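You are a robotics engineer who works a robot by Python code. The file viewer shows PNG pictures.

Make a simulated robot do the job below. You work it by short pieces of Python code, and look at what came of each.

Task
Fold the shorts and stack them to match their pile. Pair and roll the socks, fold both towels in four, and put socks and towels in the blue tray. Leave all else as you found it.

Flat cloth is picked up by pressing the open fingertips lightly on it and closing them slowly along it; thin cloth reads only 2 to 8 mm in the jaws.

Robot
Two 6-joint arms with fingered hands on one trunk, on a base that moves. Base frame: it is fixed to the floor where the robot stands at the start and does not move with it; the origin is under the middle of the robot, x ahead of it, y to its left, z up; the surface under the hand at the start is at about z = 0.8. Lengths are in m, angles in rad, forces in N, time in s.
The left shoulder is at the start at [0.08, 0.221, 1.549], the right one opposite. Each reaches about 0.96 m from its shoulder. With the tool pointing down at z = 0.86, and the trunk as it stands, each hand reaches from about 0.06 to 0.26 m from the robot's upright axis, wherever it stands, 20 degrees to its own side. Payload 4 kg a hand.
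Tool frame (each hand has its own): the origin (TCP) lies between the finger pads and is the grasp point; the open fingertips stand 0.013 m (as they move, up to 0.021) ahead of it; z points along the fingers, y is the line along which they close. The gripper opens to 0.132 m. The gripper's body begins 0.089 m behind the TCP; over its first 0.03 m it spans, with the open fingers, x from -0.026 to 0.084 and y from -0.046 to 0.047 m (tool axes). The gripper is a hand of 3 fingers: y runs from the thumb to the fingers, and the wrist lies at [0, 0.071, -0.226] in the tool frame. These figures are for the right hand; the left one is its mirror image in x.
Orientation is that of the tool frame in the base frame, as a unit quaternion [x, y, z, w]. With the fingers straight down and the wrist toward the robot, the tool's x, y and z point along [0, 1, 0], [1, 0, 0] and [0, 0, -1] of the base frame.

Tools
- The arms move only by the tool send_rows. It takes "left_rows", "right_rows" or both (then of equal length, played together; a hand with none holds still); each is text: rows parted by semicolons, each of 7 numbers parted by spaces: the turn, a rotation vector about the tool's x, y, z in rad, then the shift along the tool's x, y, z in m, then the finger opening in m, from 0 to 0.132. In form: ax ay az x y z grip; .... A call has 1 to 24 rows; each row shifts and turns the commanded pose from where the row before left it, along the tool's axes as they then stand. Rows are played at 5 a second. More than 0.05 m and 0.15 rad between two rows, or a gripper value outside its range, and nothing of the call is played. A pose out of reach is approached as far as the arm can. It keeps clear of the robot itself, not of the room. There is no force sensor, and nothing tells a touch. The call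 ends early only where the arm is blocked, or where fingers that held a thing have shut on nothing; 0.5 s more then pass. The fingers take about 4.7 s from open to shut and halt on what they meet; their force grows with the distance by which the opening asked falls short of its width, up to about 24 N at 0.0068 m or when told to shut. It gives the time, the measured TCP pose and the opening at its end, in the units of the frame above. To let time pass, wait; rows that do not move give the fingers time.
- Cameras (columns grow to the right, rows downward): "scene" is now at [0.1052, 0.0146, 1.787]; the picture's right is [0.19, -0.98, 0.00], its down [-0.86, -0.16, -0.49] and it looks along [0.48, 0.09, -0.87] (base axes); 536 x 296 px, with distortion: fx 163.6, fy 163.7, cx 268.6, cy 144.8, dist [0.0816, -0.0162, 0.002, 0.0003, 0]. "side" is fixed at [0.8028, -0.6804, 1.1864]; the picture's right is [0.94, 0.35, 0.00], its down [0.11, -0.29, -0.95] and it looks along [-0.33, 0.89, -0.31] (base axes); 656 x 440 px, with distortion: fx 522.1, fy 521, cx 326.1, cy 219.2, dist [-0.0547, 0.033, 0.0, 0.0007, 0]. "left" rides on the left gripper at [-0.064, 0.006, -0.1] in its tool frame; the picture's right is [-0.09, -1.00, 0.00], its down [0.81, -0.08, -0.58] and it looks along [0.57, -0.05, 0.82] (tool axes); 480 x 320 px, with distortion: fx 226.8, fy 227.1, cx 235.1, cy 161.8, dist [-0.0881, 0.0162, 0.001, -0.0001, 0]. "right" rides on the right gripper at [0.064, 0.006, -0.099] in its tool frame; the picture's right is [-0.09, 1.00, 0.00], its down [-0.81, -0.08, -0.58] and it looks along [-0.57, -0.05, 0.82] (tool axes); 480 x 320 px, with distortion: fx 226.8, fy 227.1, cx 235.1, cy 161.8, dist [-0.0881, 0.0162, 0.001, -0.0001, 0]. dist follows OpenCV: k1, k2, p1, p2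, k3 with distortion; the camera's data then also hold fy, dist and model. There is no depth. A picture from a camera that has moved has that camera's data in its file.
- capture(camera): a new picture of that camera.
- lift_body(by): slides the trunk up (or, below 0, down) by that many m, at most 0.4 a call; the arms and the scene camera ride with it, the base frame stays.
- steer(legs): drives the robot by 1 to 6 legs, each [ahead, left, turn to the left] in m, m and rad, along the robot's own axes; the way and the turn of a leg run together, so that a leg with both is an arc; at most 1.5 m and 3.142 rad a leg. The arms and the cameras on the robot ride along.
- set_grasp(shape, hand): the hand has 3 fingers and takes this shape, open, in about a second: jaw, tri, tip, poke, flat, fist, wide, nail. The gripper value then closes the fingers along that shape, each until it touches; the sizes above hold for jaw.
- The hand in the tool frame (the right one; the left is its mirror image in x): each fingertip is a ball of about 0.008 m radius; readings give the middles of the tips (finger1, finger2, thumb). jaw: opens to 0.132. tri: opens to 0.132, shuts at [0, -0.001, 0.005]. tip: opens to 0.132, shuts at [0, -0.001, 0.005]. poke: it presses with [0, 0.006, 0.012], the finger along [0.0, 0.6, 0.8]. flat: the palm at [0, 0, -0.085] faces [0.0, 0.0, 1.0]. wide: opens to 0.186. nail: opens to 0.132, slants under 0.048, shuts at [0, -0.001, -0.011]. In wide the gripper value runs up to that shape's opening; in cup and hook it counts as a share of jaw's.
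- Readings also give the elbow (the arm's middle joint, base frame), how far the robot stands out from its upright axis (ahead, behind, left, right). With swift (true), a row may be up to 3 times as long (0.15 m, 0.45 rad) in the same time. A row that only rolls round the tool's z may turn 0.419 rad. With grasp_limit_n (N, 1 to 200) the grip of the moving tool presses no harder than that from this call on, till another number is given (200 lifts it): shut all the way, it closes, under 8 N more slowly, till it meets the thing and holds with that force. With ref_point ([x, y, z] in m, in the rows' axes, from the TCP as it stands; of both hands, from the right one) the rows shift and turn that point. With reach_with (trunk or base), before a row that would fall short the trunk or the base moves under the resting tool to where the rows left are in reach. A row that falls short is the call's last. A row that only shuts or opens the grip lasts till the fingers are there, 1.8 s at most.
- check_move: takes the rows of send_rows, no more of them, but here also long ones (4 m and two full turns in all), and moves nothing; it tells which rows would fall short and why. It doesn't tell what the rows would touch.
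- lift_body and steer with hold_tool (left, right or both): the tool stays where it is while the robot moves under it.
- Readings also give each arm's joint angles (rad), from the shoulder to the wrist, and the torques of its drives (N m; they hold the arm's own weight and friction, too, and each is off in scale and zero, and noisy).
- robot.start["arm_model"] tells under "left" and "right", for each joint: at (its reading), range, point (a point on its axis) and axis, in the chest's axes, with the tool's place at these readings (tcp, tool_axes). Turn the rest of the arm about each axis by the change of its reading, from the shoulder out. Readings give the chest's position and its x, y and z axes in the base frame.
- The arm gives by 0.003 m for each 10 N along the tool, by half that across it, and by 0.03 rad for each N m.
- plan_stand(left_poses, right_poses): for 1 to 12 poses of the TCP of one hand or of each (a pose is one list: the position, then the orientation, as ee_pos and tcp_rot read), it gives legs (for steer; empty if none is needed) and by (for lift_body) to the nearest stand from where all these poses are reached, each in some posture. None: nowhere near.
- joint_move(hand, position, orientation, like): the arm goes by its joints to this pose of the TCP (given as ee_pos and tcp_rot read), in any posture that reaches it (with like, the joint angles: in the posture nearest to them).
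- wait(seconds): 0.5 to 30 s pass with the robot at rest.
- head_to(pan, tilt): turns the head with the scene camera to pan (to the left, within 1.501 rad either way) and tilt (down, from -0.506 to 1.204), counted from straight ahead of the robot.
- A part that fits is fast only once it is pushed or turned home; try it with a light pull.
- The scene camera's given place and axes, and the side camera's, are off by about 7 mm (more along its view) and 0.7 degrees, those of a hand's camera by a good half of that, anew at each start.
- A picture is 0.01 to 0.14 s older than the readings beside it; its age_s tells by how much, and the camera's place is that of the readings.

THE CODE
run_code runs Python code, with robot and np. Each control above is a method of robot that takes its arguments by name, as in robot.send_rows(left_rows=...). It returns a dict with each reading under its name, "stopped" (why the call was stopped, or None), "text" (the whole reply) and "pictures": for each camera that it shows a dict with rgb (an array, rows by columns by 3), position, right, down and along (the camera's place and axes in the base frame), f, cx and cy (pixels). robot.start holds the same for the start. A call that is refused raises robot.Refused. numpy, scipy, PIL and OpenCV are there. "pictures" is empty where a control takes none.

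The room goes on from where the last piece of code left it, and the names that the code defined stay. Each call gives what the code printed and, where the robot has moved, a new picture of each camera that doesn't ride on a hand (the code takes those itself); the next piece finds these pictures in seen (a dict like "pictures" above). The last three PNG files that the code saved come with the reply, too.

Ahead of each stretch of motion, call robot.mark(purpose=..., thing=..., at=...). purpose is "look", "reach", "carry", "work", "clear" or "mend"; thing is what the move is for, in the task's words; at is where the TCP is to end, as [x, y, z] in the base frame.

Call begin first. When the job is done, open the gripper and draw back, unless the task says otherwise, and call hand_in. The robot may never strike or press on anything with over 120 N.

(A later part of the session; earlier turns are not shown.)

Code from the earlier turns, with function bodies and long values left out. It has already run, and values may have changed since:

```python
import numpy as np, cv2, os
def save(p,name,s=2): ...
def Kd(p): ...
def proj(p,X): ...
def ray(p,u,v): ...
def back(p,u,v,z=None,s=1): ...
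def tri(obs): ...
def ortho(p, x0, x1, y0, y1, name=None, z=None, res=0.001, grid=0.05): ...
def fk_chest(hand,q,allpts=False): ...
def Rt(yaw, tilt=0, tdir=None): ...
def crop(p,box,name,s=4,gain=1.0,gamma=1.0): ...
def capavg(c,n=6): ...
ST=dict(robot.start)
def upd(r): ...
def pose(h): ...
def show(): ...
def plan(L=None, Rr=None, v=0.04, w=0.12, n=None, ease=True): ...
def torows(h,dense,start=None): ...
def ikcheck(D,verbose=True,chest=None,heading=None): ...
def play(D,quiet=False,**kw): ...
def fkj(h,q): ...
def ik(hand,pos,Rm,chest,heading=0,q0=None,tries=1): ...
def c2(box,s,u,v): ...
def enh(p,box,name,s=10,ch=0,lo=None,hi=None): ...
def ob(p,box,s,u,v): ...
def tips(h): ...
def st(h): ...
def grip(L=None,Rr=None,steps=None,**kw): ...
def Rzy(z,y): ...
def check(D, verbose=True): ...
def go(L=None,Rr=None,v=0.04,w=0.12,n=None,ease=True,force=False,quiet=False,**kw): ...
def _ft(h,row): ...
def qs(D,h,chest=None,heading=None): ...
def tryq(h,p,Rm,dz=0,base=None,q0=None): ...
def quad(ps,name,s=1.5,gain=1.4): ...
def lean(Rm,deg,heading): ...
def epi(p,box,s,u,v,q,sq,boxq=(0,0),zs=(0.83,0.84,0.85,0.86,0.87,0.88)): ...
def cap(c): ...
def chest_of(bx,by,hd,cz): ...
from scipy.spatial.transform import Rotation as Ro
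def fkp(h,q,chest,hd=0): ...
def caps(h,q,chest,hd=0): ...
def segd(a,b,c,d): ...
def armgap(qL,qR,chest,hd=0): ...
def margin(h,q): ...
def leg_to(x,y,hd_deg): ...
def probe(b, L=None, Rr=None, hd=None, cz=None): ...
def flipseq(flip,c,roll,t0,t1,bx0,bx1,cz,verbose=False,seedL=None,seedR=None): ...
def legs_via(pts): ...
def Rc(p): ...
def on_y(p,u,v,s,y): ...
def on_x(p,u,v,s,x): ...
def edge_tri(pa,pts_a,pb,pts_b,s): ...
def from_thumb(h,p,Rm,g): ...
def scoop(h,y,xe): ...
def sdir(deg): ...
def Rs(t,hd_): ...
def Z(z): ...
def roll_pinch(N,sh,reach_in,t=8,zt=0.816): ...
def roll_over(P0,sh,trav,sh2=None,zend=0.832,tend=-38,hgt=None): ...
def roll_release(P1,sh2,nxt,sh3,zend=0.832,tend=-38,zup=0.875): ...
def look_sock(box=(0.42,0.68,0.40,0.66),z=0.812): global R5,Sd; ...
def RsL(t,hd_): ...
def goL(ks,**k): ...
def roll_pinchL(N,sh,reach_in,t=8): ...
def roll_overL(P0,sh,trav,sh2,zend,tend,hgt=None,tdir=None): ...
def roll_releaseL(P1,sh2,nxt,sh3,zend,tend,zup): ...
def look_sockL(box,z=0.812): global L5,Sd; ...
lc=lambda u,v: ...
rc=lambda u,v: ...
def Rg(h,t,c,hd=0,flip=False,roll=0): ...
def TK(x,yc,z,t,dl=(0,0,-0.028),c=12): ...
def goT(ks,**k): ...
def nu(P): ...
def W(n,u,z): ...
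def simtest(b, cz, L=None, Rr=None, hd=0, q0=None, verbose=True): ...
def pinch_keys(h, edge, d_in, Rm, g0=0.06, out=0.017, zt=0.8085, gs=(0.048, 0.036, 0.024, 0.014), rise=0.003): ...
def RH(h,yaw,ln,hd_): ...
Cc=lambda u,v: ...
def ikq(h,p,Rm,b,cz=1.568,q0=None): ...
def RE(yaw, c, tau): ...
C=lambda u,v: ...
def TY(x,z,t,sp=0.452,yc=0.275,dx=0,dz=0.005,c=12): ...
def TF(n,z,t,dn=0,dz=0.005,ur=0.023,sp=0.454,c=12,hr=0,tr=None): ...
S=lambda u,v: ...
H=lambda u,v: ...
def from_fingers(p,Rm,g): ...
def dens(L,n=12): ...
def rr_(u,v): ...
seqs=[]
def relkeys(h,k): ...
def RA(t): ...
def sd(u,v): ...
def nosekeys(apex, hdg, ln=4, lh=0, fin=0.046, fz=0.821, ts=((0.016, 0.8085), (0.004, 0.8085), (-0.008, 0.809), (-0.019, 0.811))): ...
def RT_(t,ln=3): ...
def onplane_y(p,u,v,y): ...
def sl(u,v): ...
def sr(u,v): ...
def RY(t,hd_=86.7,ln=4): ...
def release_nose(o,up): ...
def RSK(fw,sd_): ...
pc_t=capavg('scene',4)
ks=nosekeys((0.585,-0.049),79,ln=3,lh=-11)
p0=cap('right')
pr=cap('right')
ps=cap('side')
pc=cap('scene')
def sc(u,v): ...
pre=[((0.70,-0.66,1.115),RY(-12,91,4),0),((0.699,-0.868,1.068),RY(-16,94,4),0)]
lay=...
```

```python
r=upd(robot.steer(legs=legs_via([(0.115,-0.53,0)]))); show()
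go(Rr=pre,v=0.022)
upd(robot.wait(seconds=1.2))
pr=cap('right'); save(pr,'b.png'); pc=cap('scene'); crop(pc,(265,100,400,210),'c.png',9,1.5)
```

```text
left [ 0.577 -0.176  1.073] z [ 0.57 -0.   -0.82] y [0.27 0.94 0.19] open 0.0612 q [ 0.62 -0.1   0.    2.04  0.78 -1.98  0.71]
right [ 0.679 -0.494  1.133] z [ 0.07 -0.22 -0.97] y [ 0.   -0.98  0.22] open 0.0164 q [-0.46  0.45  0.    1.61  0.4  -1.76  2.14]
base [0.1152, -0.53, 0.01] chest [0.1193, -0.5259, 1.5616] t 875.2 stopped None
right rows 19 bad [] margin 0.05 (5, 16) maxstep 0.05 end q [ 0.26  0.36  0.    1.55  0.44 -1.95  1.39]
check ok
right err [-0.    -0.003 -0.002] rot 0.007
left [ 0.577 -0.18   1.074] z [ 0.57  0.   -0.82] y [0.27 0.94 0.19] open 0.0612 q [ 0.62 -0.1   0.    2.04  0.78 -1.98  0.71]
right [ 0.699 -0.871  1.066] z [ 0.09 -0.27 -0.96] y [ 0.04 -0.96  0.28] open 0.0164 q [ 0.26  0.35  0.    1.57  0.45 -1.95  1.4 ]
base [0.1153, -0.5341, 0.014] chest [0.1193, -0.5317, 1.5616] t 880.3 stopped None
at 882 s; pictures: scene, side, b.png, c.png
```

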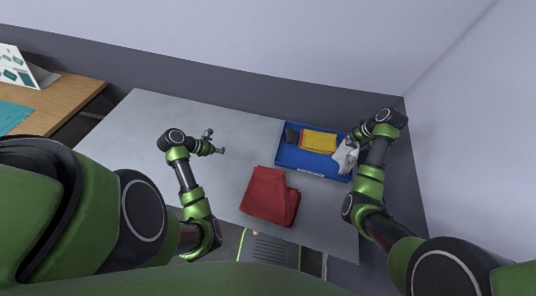

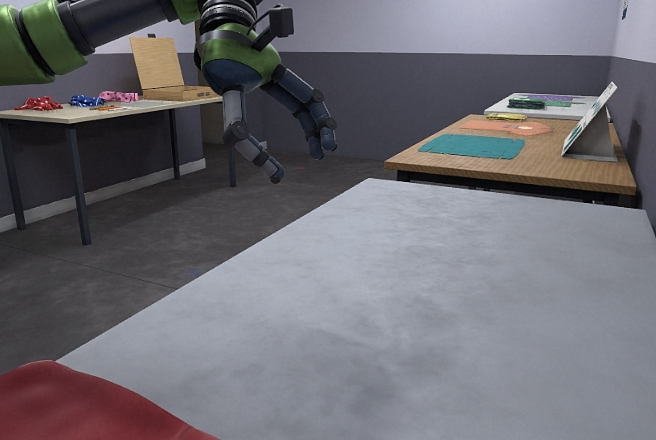

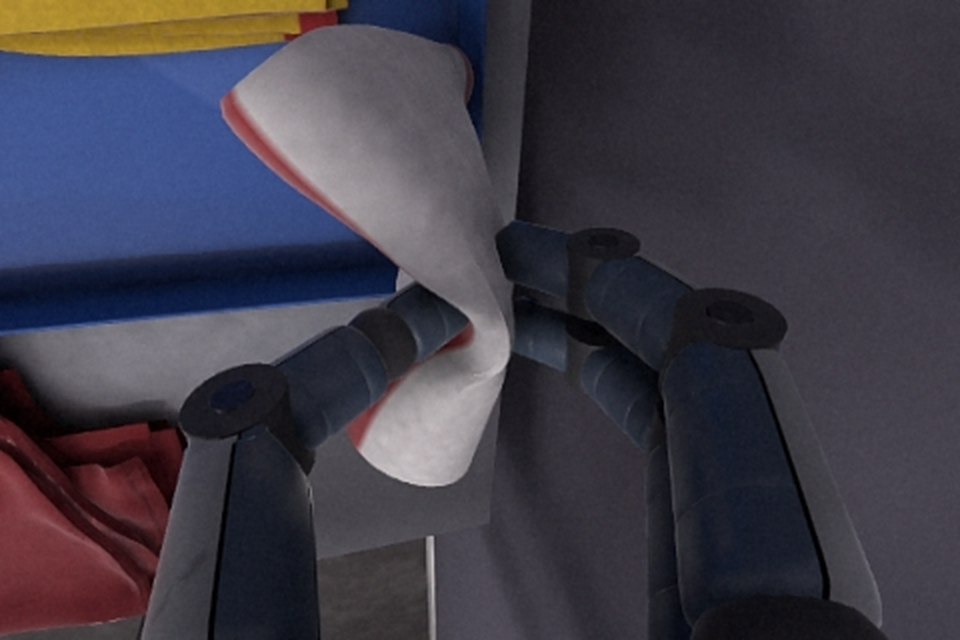

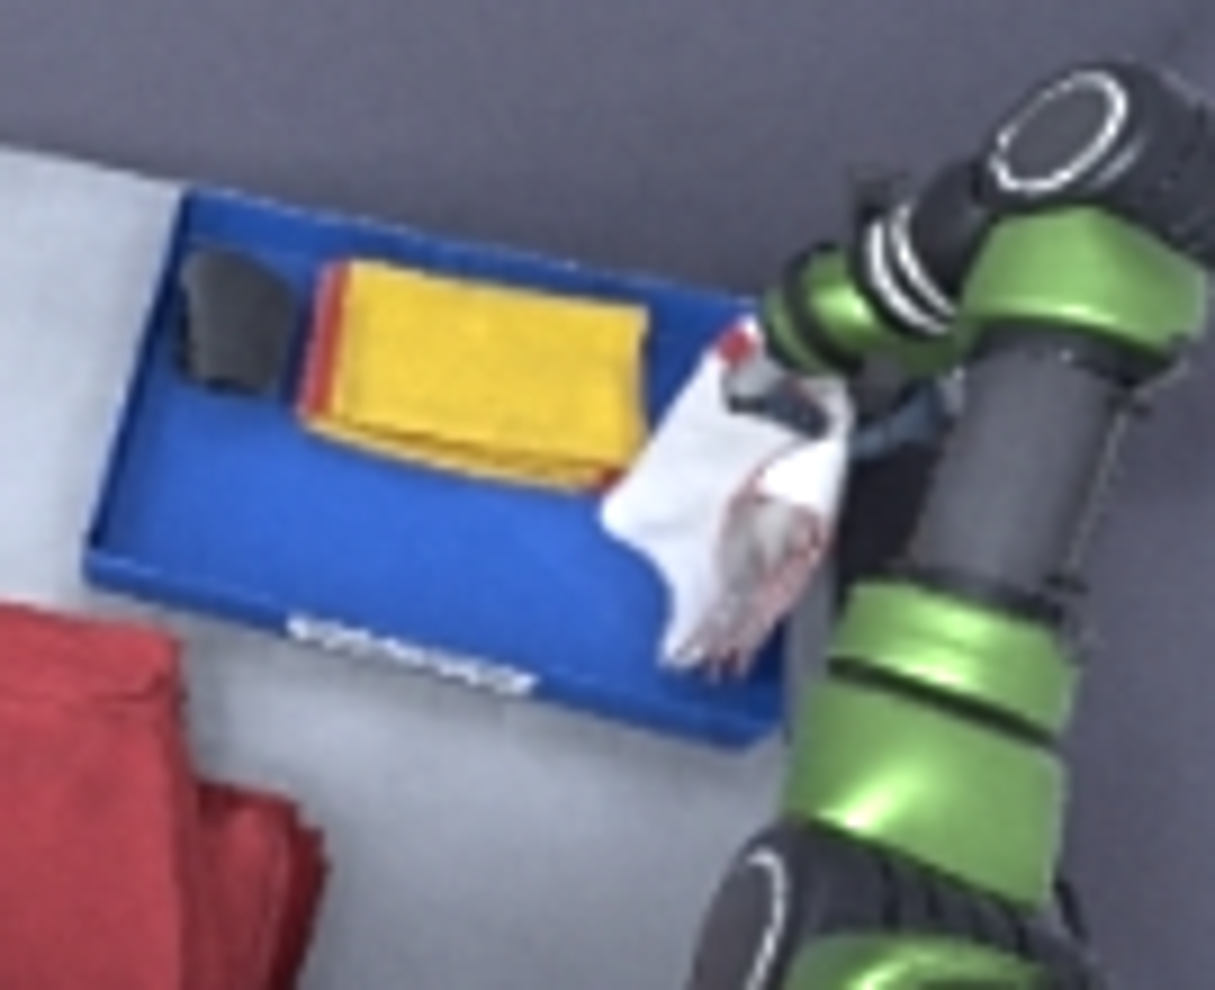

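```python
for u,v in ((603,525),(660,570),(662,665),(720,678)): print(back(pc,265+u/9,100+v/9,0.835).round(3))
print('yellow near edge',[back(pr,u/2,v/2,0.808).round(3) for u,v in ((5,52),(130,56),(280,42),(337,25))],[back(pc,265+u/9,100+v/9,0.808).round(3) for u,v in ((305,432),(440,472),(590,492))])
print('near rim',[back(pr,u/2,v/2,0.86).round(3) for u,v in ((5,331),(200,313),(390,293))],[back(pc,265+u/9,100+v/9,0.86).round(3) for u,v in ((88,550),(740,720))])
print('right rim',[back(pr,u/2,v/2,0.86).round(3) for u,v in ((487,5),(483,130))], 'top half far corner',back(pr,470/2,75/2,0.845).round(3))
```

```text
[ 0.732 -0.826  0.835]
[ 0.705 -0.865  0.835]
[ 0.635 -0.865  0.835]
[ 0.634 -0.902  0.835]
yellow near edge [array([ 0.785, -0.654,  0.808]), array([ 0.776, -0.723,  0.808]), array([ 0.776, -0.816,  0.808]), array([ 0.784, -0.854,  0.808])] [array([ 0.781, -0.616,  0.808]), array([ 0.767, -0.717,  0.808]), array([ 0.772, -0.826,  0.808])]
near rim [array([ 0.627, -0.608,  0.86 ]), array([ 0.616, -0.73 ,  0.86 ]), array([ 0.607, -0.861,  0.86 ])] [array([ 0.629, -0.473,  0.86 ]), array([ 0.597, -0.903,  0.86 ])]
right rim [array([ 0.787, -0.942,  0.86 ]), array([ 0.714, -0.937,  0.86 ])] top half far corner [ 0.748 -0.934  0.845]
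at 882 s; pictures: none, as the robot has not moved
```

```python
lay=[((0.698,-0.866,1.042),RY(-16,92,4),0),((0.698,-0.825,1.022),RY(-16,90,4),0),((0.699,-0.768,0.984),RY(-18,88),0),((0.701,-0.708,0.926),RY(-20),0),((0.703,-0.665,0.872),RY(-22),0),((0.705,-0.645,0.835),RY(-22),0)]
go(Rr=lay,v=0.016)
pr=cap('right'); save(pr,'b.png'); pc=capavg('scene',3); crop(pc,(265,100,400,210),'c.png',9,1.5)
print(back(pr,435,146,0.822))
```

```text
right rows 22 bad [] margin 0.09 (5, 0) maxstep 0.12 end q [-0.24  0.52  0.    0.6   0.34 -0.98  1.7 ]
check ok
right err [-0.002  0.    -0.   ] rot 0.006
left [ 0.577 -0.18   1.074] z [ 0.57  0.   -0.82] y [0.27 0.94 0.19] open 0.0612 q [ 0.62 -0.1   0.    2.04  0.78 -1.98  0.71]
right [ 0.703 -0.645  0.835] z [ 0.04 -0.38 -0.93] y [-0.07 -0.93  0.37] open 0.016 q [-0.24  0.49  0.    0.65  0.33 -1.    1.7 ]
base [0.1153, -0.5341, 0.014] chest [0.1192, -0.5307, 1.5616] t 888.6 stopped None
[ 0.623 -0.862  0.822]
at 889 s; pictures: scene, side, b.png, c.png
```

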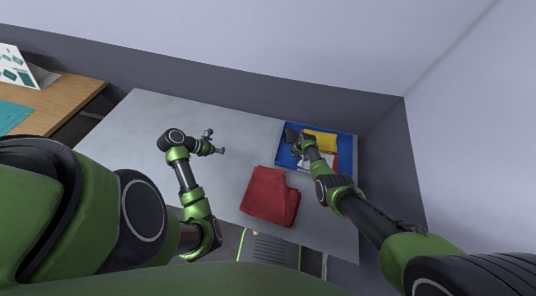

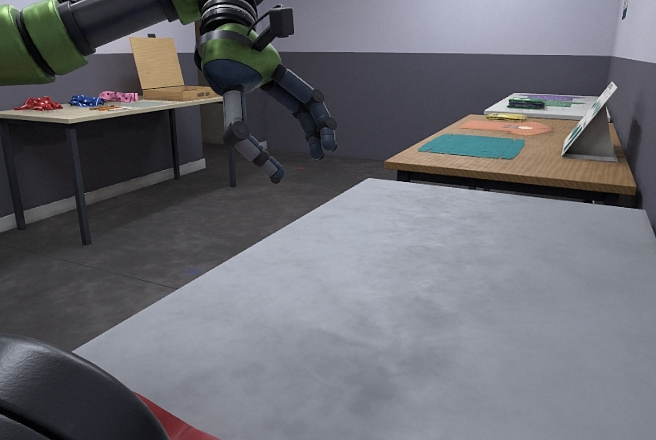

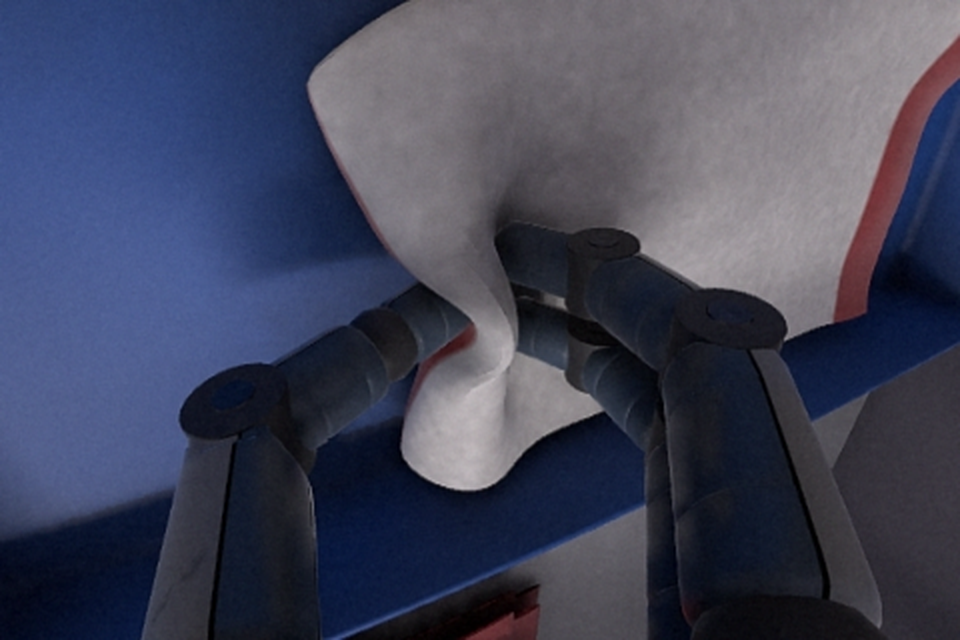

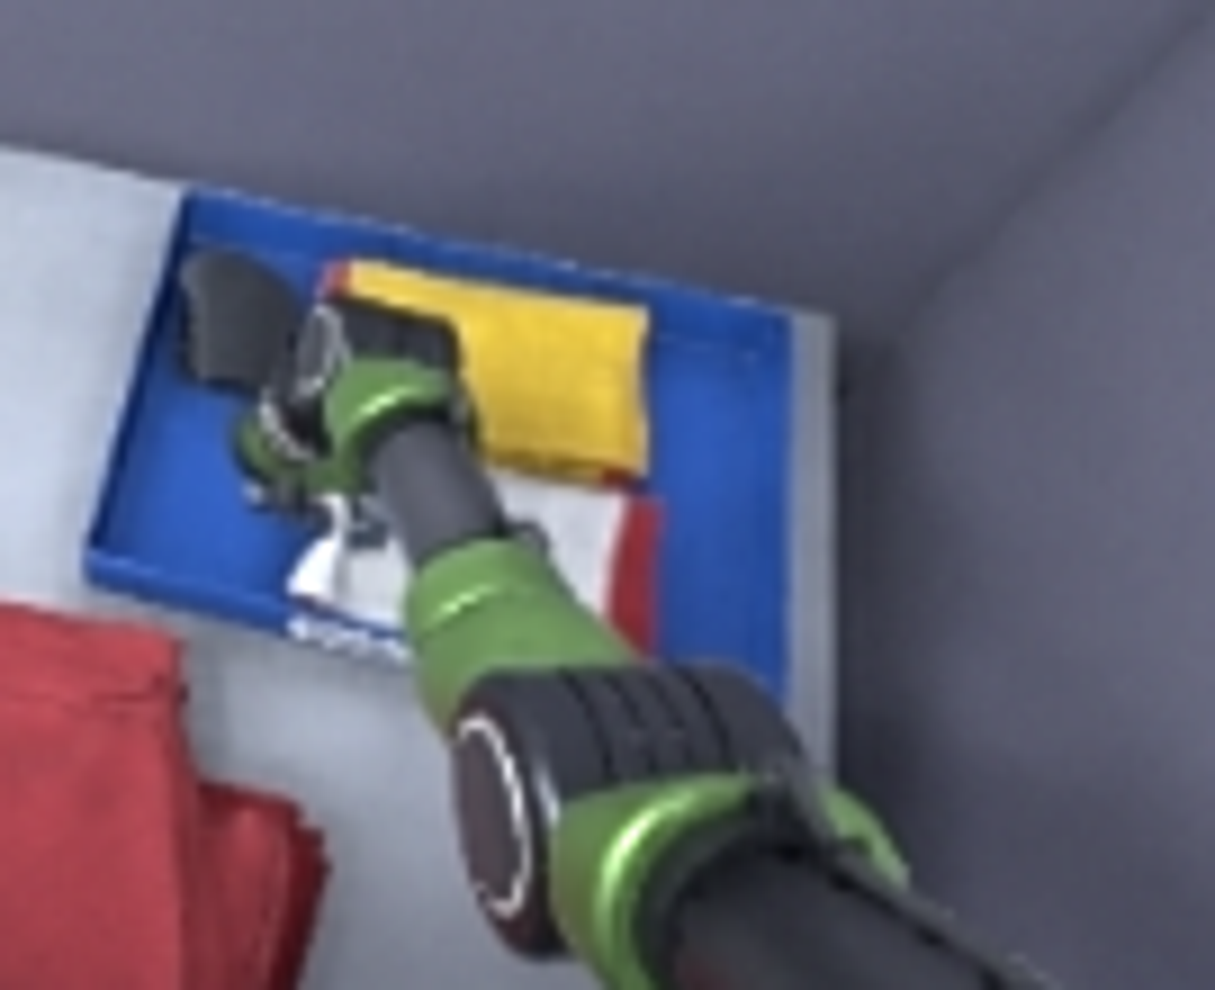

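```python
robot.mark(purpose='clear',thing='white towel',at=[0.69,-0.70,0.98])
release_nose(np.array([np.cos(np.radians(82)),np.sin(np.radians(82)),0]),((0.70,-0.70,0.98),RY(-15,86.7,12),0.06))
pr=cap('right'); crop(pr,(0,0,480,320),'b.png',2.5,1.4); pc=capavg('scene',3); crop(pc,(265,100,400,210),'c.png',9,1.5)
```

```text
check ok
right rows 11 bad [] margin 0.36 (3, 2) maxstep 0.19 end q [-0.08  0.2   0.    1.51  0.4  -1.44  1.68]
check ok
right err [-0.001 -0.001  0.   ] rot 0.006
left [ 0.577 -0.18   1.074] z [ 0.57  0.   -0.82] y [0.27 0.94 0.19] open 0.0612 q [ 0.62 -0.1   0.    2.04  0.78 -1.98  0.71]
right [ 0.699 -0.701  0.98 ] z [ 0.18 -0.26 -0.95] y [-0.11 -0.96  0.25] open 0.0592 q [-0.08  0.19  0.    1.52  0.41 -1.45  1.68]
base [0.1153, -0.5341, 0.014] chest [0.1188, -0.5313, 1.5616] t 892.8 stopped None
at 893 s; pictures: scene, side, b.png, c.png
```

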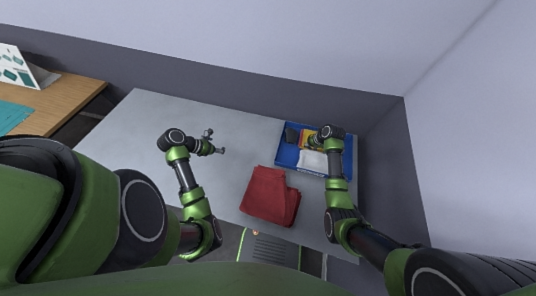

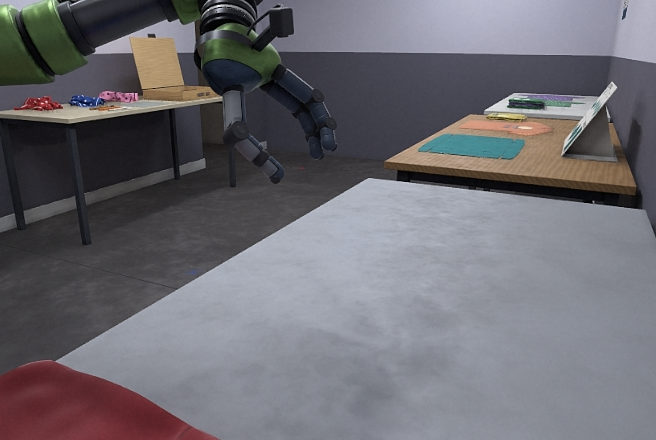

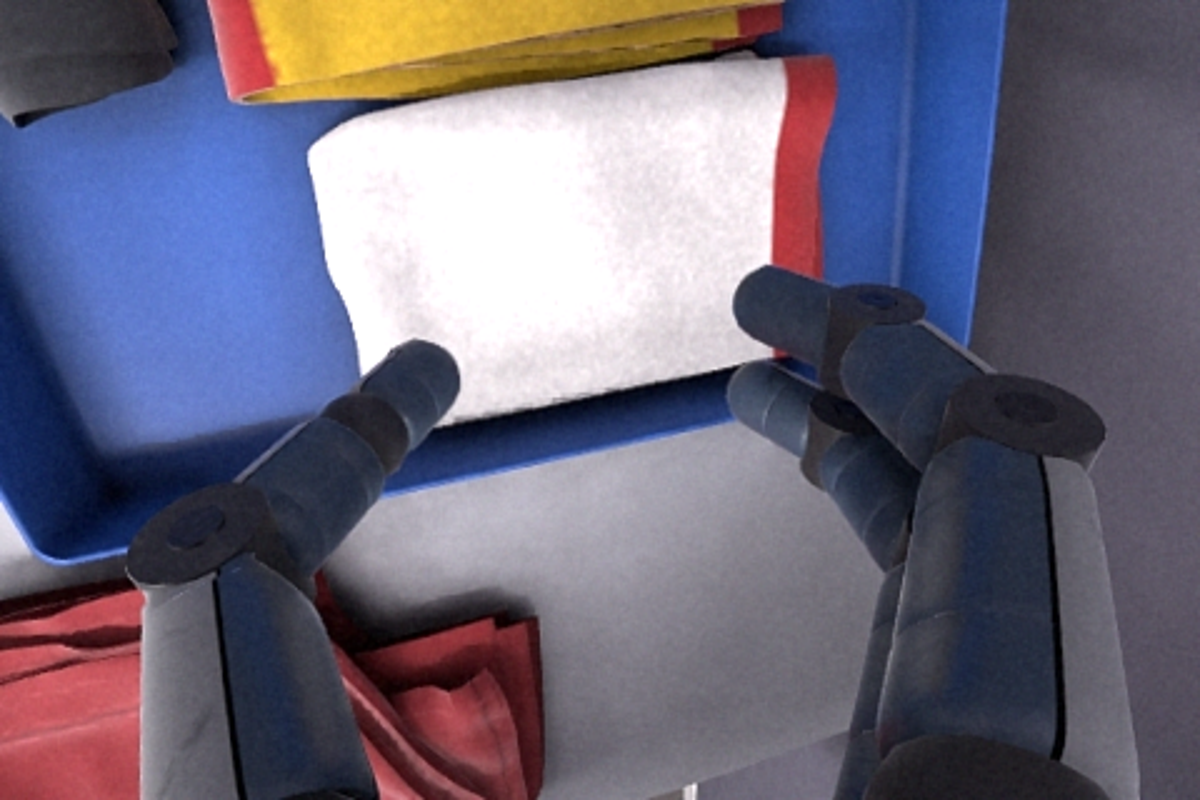

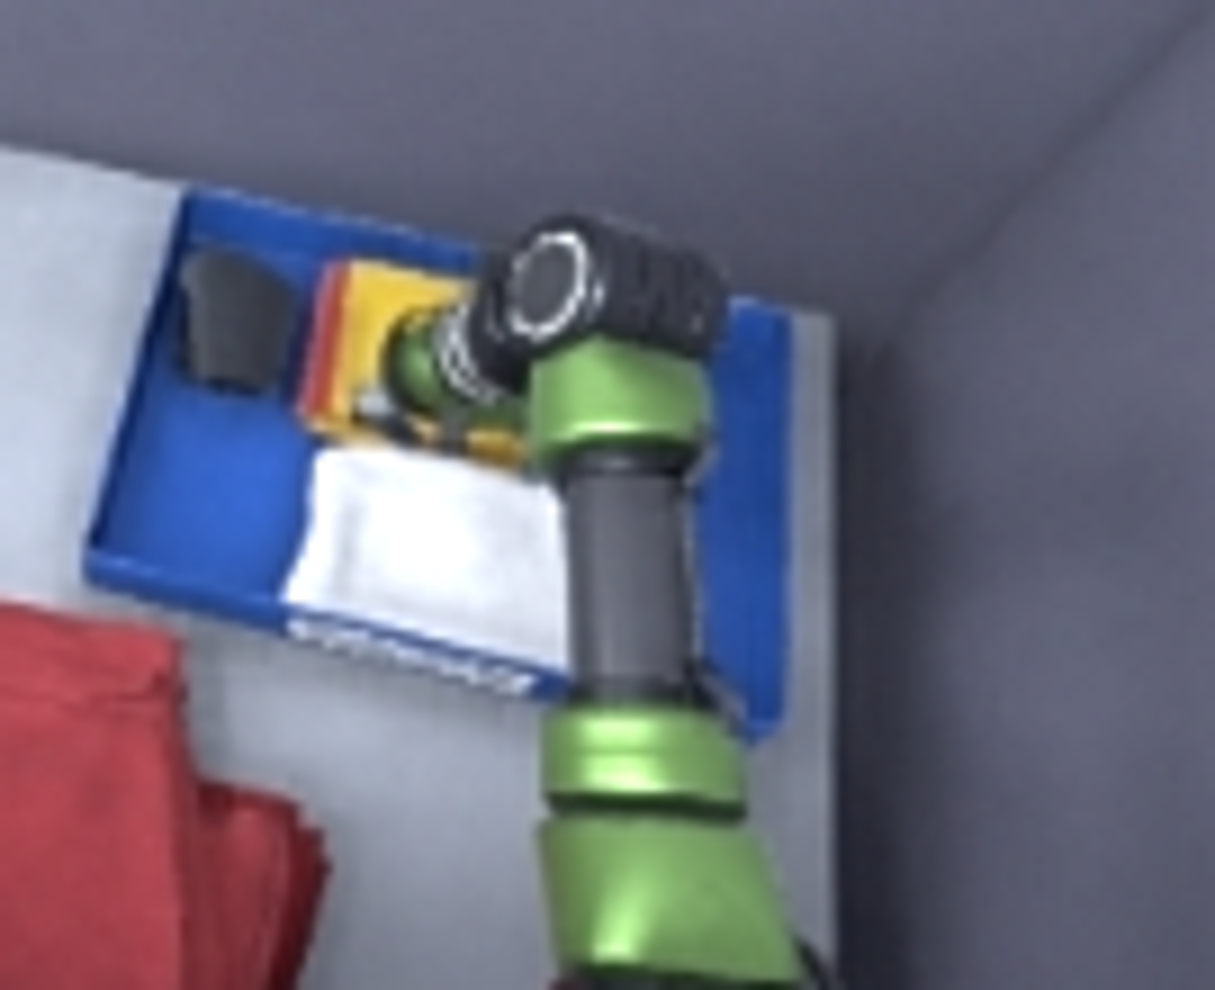

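```python
pr=capavg('right',6)
crop(pr,(230,0,370,90),'a.png',9,1.2,0.8)
ortho(pr,0.58,0.86,-0.98,-0.5,'b.png',z=0.82,res=0.0004)
print('lower far corner',back(pr,301,21,0.815).round(3),'top far corner',back(pr,334,23,0.835).round(3),'nose far',back(pr,123,61,0.82).round(3))
```

```text
lower far corner [ 0.771 -0.836  0.815] top far corner [ 0.762 -0.867  0.835] nose far [ 0.767 -0.631  0.82 ]
at 893 s; pictures: a.png, b.png
```

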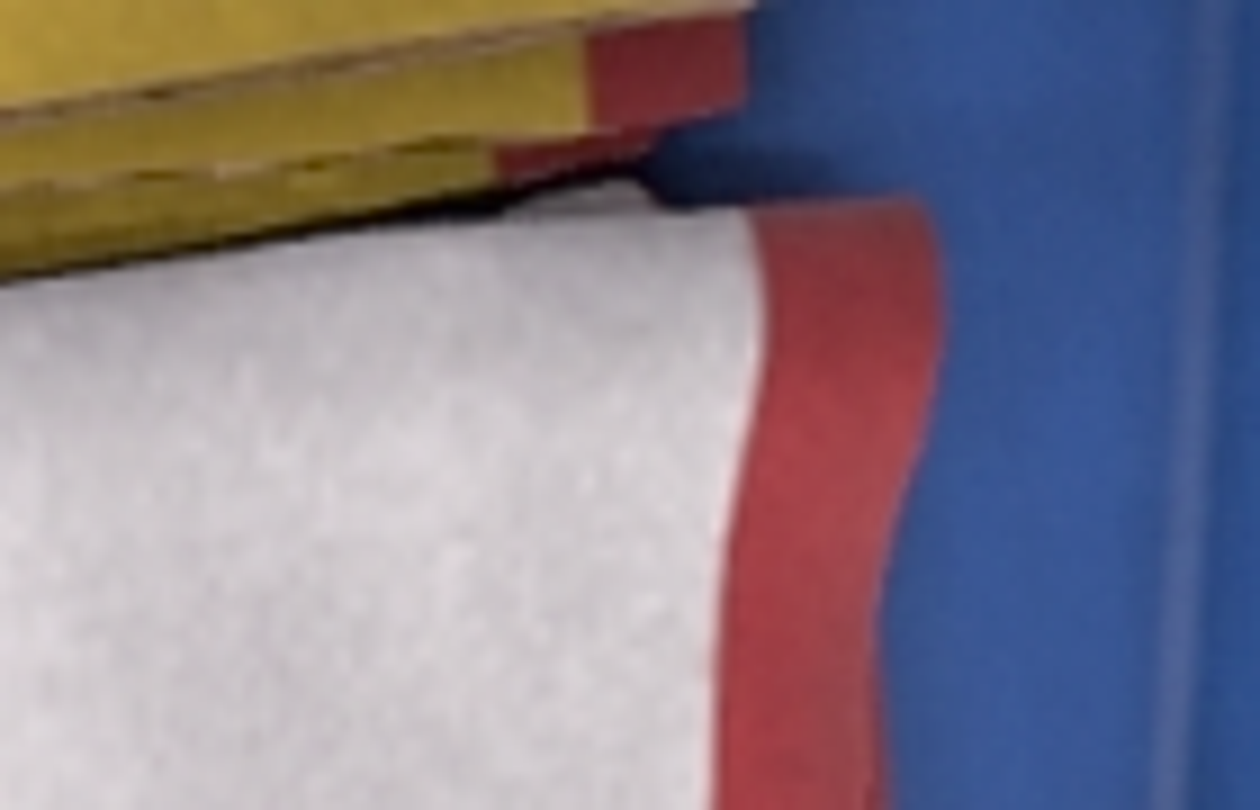

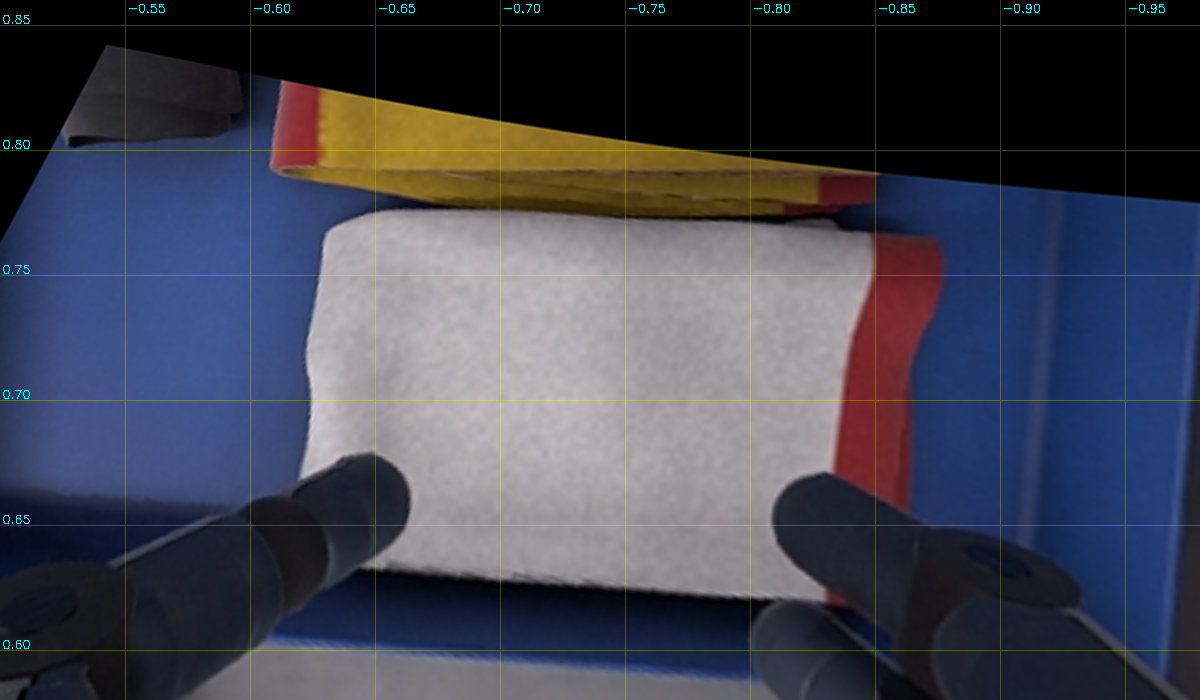

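```python
def shifted(p,dx,dy,dh,c):
    q=dict(p); M=Ro.from_euler('z',dh).as_matrix()
    q['position']=M@(np.array(p['position'])-c)+c+[dx,dy,0]
    for k in ('right','down','along'): q[k]=M@np.array(p[k])
    return q
pA=shifted(pc_t,0.1368-0.1983,-0.1693+0.5068,-0.02,np.array([0.1983,-0.5068,0]))
pB=shifted(pc_t,0.1167-0.1983,0.1895+0.5068,-0.006,np.array([0.1983,-0.5068,0]))
print(tri([(pc_t,424,96,1),(pA,505,92,1),(pc,404,96,1)]))
crop(pc,(380,60,460,130),'a.png',10,1.3)
b=ST['robot x, y, heading'][:2]
for p,t,ln in (((0.80,-0.89,0.89),0,8),((0.82,-0.89,0.89),0,12),((0.80,-0.88,0.885),10,10),((0.78,-0.89,0.88),5,5)):
    q,e,m=ikq('right',p,RY(t,86.7,ln),b,cz=1.5616); print(p,t,ln,q.round(2),round(e,4),round(m,2))
```

```text
(array([ 0.971, -1.054,  1.173]), [0.0004, 0.0011, 0.0011])
(0.8, -0.89, 0.89) 0 8 [ 0.34  0.91  0.    0.03  0.75 -1.15  0.85] 0.0324 0.0
(0.82, -0.89, 0.89) 0 12 [ 0.34  0.91  0.    0.03  0.79 -1.1   0.8 ] 0.037 0.0
(0.8, -0.88, 0.885) 10 10 [ 0.39  0.89  0.    0.03  0.88 -1.25  0.73] 0.0447 0.0
(0.78, -0.89, 0.88) 5 5 [ 0.38  0.89  0.    0.03  0.78 -1.23  0.84] 0.039 0.0
at 893 s; pictures: a.png
```

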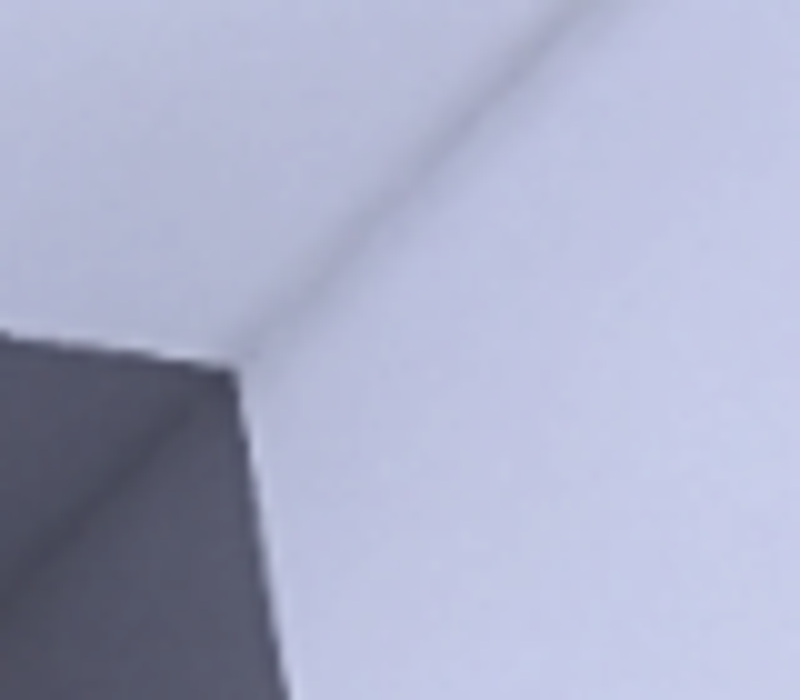

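```python
p_=seqs[0]
nf=back(p_,781/2,675/2,0.812); lb=back(p_,170+622/5,290+735/5,0.805); tp=back(p_,170+598/5,290+640/5,0.828)
print(nf.round(3),lb.round(3),tp.round(3),'lower',np.linalg.norm((nf-lb)[:2]).round(3),'upper',np.linalg.norm((nf-tp)[:2]).round(3))
for cz in (1.48,1.44):
  for p,t,ln in (((0.82,-0.87,0.885),-5,0),((0.83,-0.88,0.885),-5,4),((0.80,-0.885,0.885),-3,0)):
    q,e,m=ikq('right',p,RY(t,86.7,ln),b,cz=cz); print(cz,p,t,ln,q.round(2),round(e,4),round(m,2))
for yaw in (-120,-140,-160):
  for cz in (1.5616,1.48):
    for p,ln,hh in (((0.77,-0.89,0.885),0,0),((0.77,-0.89,0.885),12,90)):
        Rm=lean(Rt(yaw),ln,hh); q,e,m=ikq('right',p,Rm,b,cz=cz,q0=np.array([0.3,0.5,0,1.0,0.6,-1.4,2.3]))
        print(yaw,cz,ln,q.round(2),round(e,4),round(m,2),'cam',(np.array(p)+Rm@[0.064,0.006,-0.099]).round(3),'wrist',(np.array(p)+Rm@[0,0.071,-0.226]).round(3))
```

```text
[ 0.66  -0.079  0.812] [ 0.614 -0.289  0.805] [ 0.61  -0.29   0.828] lower 0.216 upper 0.217
1.48 (0.82, -0.87, 0.885) -5 0 [ 0.26  1.03  0.    0.03  0.62 -1.26  1.12] 0.0201 0.0
1.48 (0.83, -0.88, 0.885) -5 4 [ 0.27  1.03  0.    0.03  0.64 -1.21  1.06] 0.018 0.0
1.48 (0.8, -0.885, 0.885) -3 0 [ 0.3   1.    0.    0.09  0.64 -1.31  1.08] 0.0073 0.05
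1.44 (0.82, -0.87, 0.885) -5 0 [ 0.26  1.    0.    0.21  0.61 -1.39  1.2 ] 0.0004 0.18
1.44 (0.83, -0.88, 0.885) -5 4 [ 0.28  0.92  0.    0.37  0.62 -1.41  1.2 ] 0.0001 0.34
1.44 (0.8, -0.885, 0.885) -3 0 [ 0.3   0.83  0.    0.55  0.62 -1.56  1.26] 0.0 0.44
-120 1.5616 0 [ 0.35  0.74  0.    0.33  0.79 -1.07  1.36] 0.01 0.29 cam [ 0.822 -0.927  0.984] wrist [ 0.734 -0.951  1.111]
-120 1.5616 12 [ 0.42  0.69  0.    0.43  0.91 -1.25  1.36] 0.0314 0.4 cam [ 0.822 -0.947  0.974] wrist [ 0.734 -0.997  1.093]
-120 1.48 0 [ 0.35  0.59  0.    0.86  0.7  -1.36  1.63] 0.0 0.64 cam [ 0.822 -0.927  0.984] wrist [ 0.734 -0.951  1.111]
-120 1.48 12 [ 0.42  0.7   0.    0.6   0.9  -1.4   1.5 ] 0.0001 0.57 cam [ 0.822 -0.947  0.974] wrist [ 0.734 -0.997  1.093]
-140 1.5616 0 [ 0.33  0.64  0.    0.51  0.77 -0.91  1.7 ] 0.0001 0.48 cam [ 0.807 -0.943  0.984] wrist [ 0.716 -0.936  1.111]
-140 1.5616 12 [ 0.41  0.69  0.    0.4   0.96 -1.01  1.6 ] 0.0136 0.36 cam [ 0.807 -0.962  0.971] wrist [ 0.716 -0.982  1.097]
-140 1.48 0 [ 0.33  0.5   0.    1.01  0.64 -1.18  1.96] 0.0 0.82 cam [ 0.807 -0.943  0.984] wrist [ 0.716 -0.936  1.111]
-140 1.48 12 [ 0.41  0.57  0.    0.84  0.85 -1.24  1.87] 0.0 0.77 cam [ 0.807 -0.962  0.971] wrist [ 0.716 -0.982  1.097]
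-160 1.5616 0 [ 0.3   0.53  0.    0.71  0.61 -0.75  2.14] 0.0 0.67 cam [ 0.786 -0.952  0.984] wrist [ 0.703 -0.914  1.111]
-160 1.5616 12 [ 0.38  0.67  0.    0.42  0.92 -0.8   1.91] 0.0001 0.38 cam [ 0.786 -0.971  0.969] wrist [ 0.703 -0.961  1.101]
-160 1.48 0 [ 0.3   0.43  0.    1.11  0.47 -1.01  2.35] 0.0 0.65 cam [ 0.786 -0.952  0.984] wrist [ 0.703 -0.914  1.111]
-160 1.48 12 [ 0.38  0.49  0.    0.99  0.71 -1.07  2.26] 0.0 0.74 cam [ 0.786 -0.971  0.969] wrist [ 0.703 -0.961  1.101]
at 893 s; pictures: none, as the robot has not moved
```

```python
Rl=lean(lean(Rt(-122),8,-90),3,0); pLk=np.array([0.81,-0.895,0.892])
for cz in (1.47,1.46):
    q,e,m=ikq('right',pLk,Rl,b,cz=cz,q0=np.array([0.3,0.5,0,1.0,0.6,-1.4,1.8])); print(cz,q.round(2),e,m)
print('cam',(pLk+Rl@[0.064,0.006,-0.099]).round(3),'wrist',(pLk+Rl@[0,0.071,-0.226]).round(3))
robot.mark(purpose='look',thing='white towel',at=list(pLk))
r=upd(robot.lift_body(by=-0.085)); show()
go(Rr=[(pLk,Rl,0.085)],v=0.03)
pr=capavg('right',6); crop(pr,(0,0,480,320),'b.png',2.5,1.5,0.85)
print(proj(pr,np.array([0.771,-0.836,0.815])))
```

```text
1.47 [ 0.29  0.64  0.    0.84  0.58 -1.24  1.68] 4.443384486472707e-06 0.7637154831100934
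1.46 [ 0.29  0.63  0.    0.88  0.58 -1.27  1.7 ] 3.2108312530379903e-06 0.7338990933467961
cam [ 0.856 -0.92   0.998] wrist [ 0.76  -0.923  1.122]
left [ 0.577 -0.18   0.99 ] z [ 0.57  0.   -0.82] y [0.27 0.94 0.19] open 0.0612 q [ 0.62 -0.1   0.    2.04  0.78 -1.99  0.71]
right [ 0.7   -0.7    0.896] z [ 0.18 -0.27 -0.95] y [-0.11 -0.96  0.25] open 0.0592 q [-0.09  0.19  0.    1.53  0.41 -1.45  1.68]
base [0.1153, -0.5341, 0.014] chest [0.1191, -0.531, 1.4763] t 894.3 stopped None
right rows 9 bad [] margin 0.56 (5, 0) maxstep 0.13 end q [ 0.31  0.63  0.    0.82  0.59 -1.23  1.66]
check ok
right err [ 0.    -0.001 -0.001] rot 0.004
left [ 0.577 -0.18   0.989] z [ 0.57  0.   -0.82] y [0.27 0.94 0.19] open 0.0612 q [ 0.62 -0.1   0.    2.04  0.78 -1.98  0.71]
right [ 0.81  -0.896  0.891] z [ 0.05 -0.14 -0.99] y [-0.53 -0.84  0.09] open 0.0848 q [ 0.31  0.62  0.    0.85  0.59 -1.25  1.66]
base [0.1153, -0.5341, 0.014] chest [0.1195, -0.5319, 1.4765] t 896.7 stopped None
[[203.422 182.144]]
at 897 s; pictures: scene, side, b.png
```

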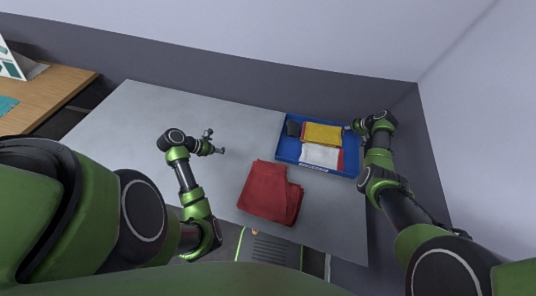

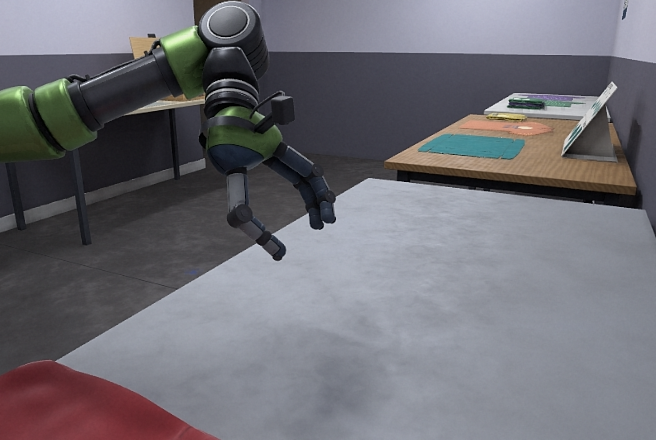

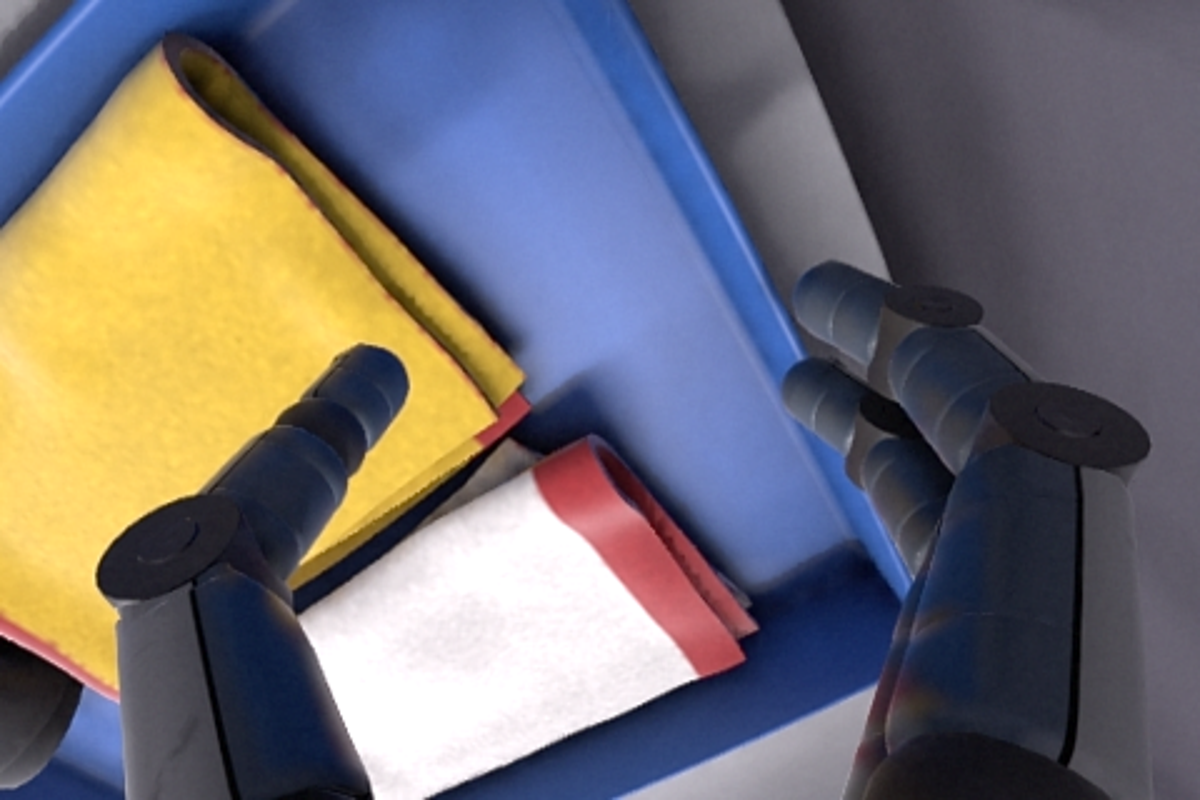

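```python
pr=capavg('right',12)
crop(pr,(150,145,260,235),'a.png',11,1.9,0.7)
crop(pr,(225,160,325,280),'b.png',9,1.9,0.7)
print([back(pr,u/2.5,v/2.5,z).round(3) for u,v,z in ((508,438,0.81),(540,458,0.82),(752,603,0.815),(758,630,0.822),(745,660,0.83),(590,436,0.835))])
```

```text
[array([ 0.775, -0.839,  0.81 ]), array([ 0.765, -0.846,  0.82 ]), array([ 0.634, -0.867,  0.815]), array([ 0.624, -0.862,  0.822]), array([ 0.621, -0.85 ,  0.83 ]), array([ 0.768, -0.871,  0.835])]
at 897 s; pictures: a.png, b.png
```

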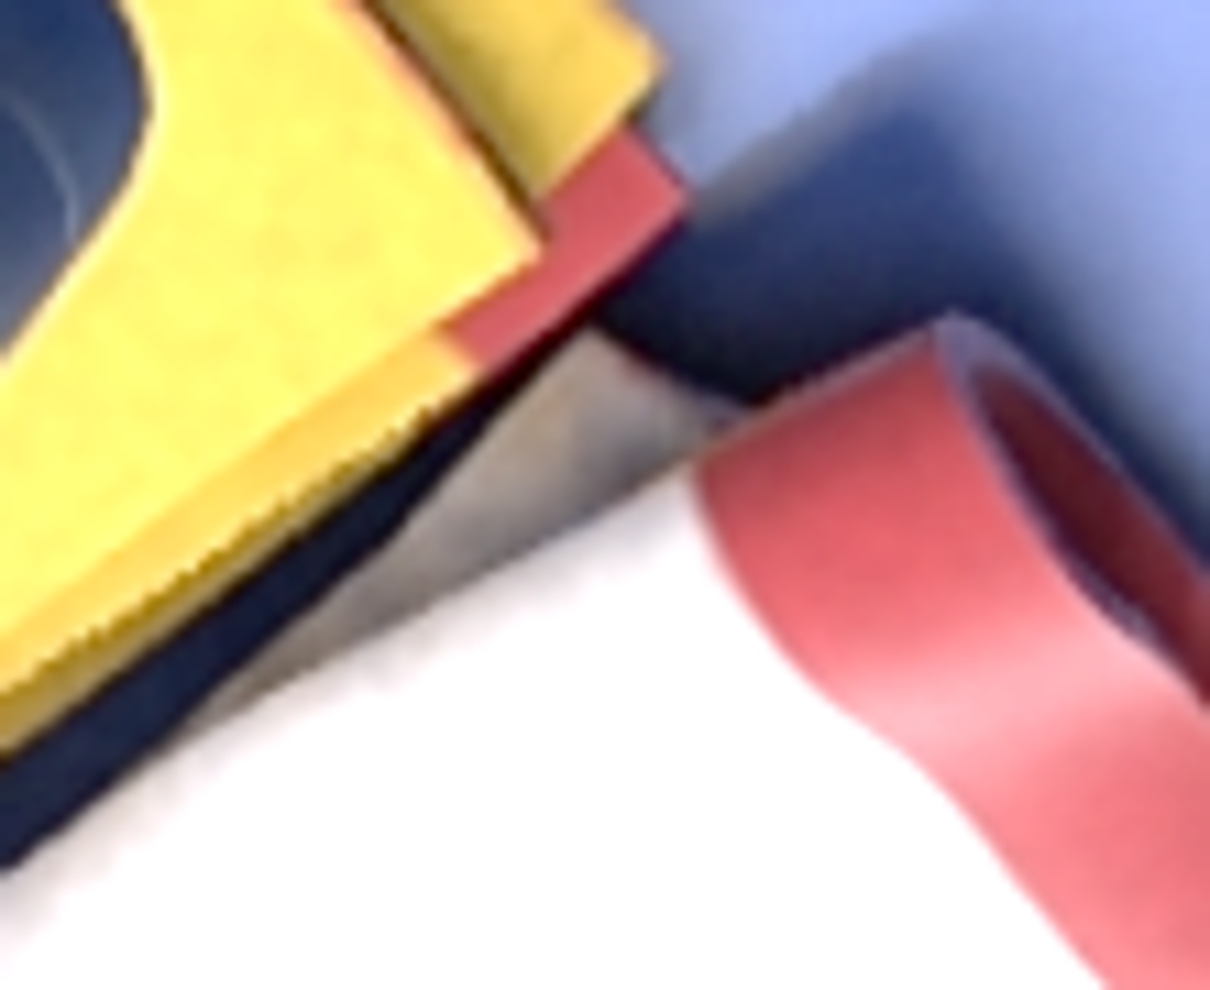

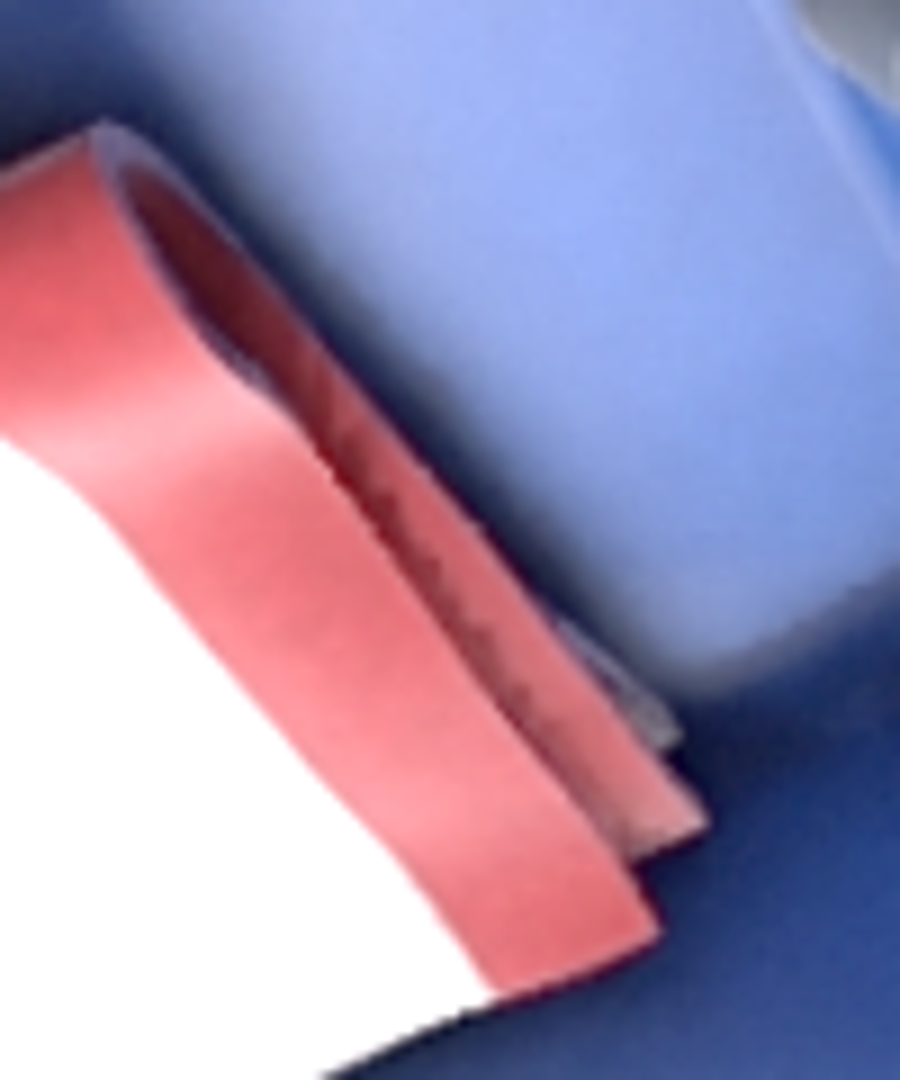

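```python
robot.mark(purpose='clear',thing='towels and socks in the blue tray',at=[0.58,-0.76,1.03])
pL,mL=pose('left')
go(L=[(pL,mL,0.08),(pL,mL,0.11)],Rr=[((0.75,-0.86,0.97),lean(Rt(-100),15,0),0.095),((0.60,-0.76,1.03),lean(Rt(-70),45,5),0.11)],v=0.04,w=0.13)
pr=capavg('right',4); crop(pr,(0,0,480,320),'b.png',2.5,1.4,0.9)
r=upd(robot.steer(legs=legs_via([(-0.06,-0.50,0)]))); show()
pc=capavg('scene',8); crop(pc,(215,90,385,215),'c.png',7,1.4)
pr=capavg('right',4); crop(pr,(0,0,480,320),'a.png',2.5,1.4,0.9)
```

```text
left rows 11 bad [] margin 0.03 (5, 0) maxstep 0.02 end q [ 0.61 -0.09  0.    2.02  0.78 -1.98  0.71]
right rows 11 bad [] margin 0.26 (5, 7) maxstep 0.19 end q [ 0.34 -0.24  0.    2.21  0.84 -1.7   0.85]
check ok
left err [-0.     0.003 -0.   ] rot 0.000
right err [0.    0.001 0.001] rot 0.007
left [ 0.577 -0.178  0.989] z [ 0.57  0.   -0.82] y [0.27 0.94 0.19] open 0.1112 q [ 0.62 -0.09  0.    2.03  0.78 -1.99  0.71]
right [ 0.6   -0.759  1.031] z [ 0.71  0.06 -0.71] y [ 0.26 -0.95  0.18] open 0.1116 q [ 0.34 -0.25  0.    2.22  0.84 -1.7   0.86]
base [0.1153, -0.534, 0.014] chest [0.1177, -0.5313, 1.4765] t 900.3 stopped None
left [ 0.406 -0.15   0.989] z [ 0.57 -0.01 -0.82] y [0.29 0.94 0.19] open 0.1112 q [ 0.62 -0.09  0.    2.03  0.78 -1.99  0.71]
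right [ 0.421 -0.731  1.03 ] z [ 0.71  0.05 -0.71] y [ 0.25 -0.95  0.18] open 0.1116 q [ 0.34 -0.25  0.    2.22  0.84 -1.7   0.86]
base [-0.0613, -0.4968, 0.001] chest [-0.0578, -0.4964, 1.4765] t 902.7 stopped None
at 903 s; pictures: scene, side, b.png, c.png, a.png
```

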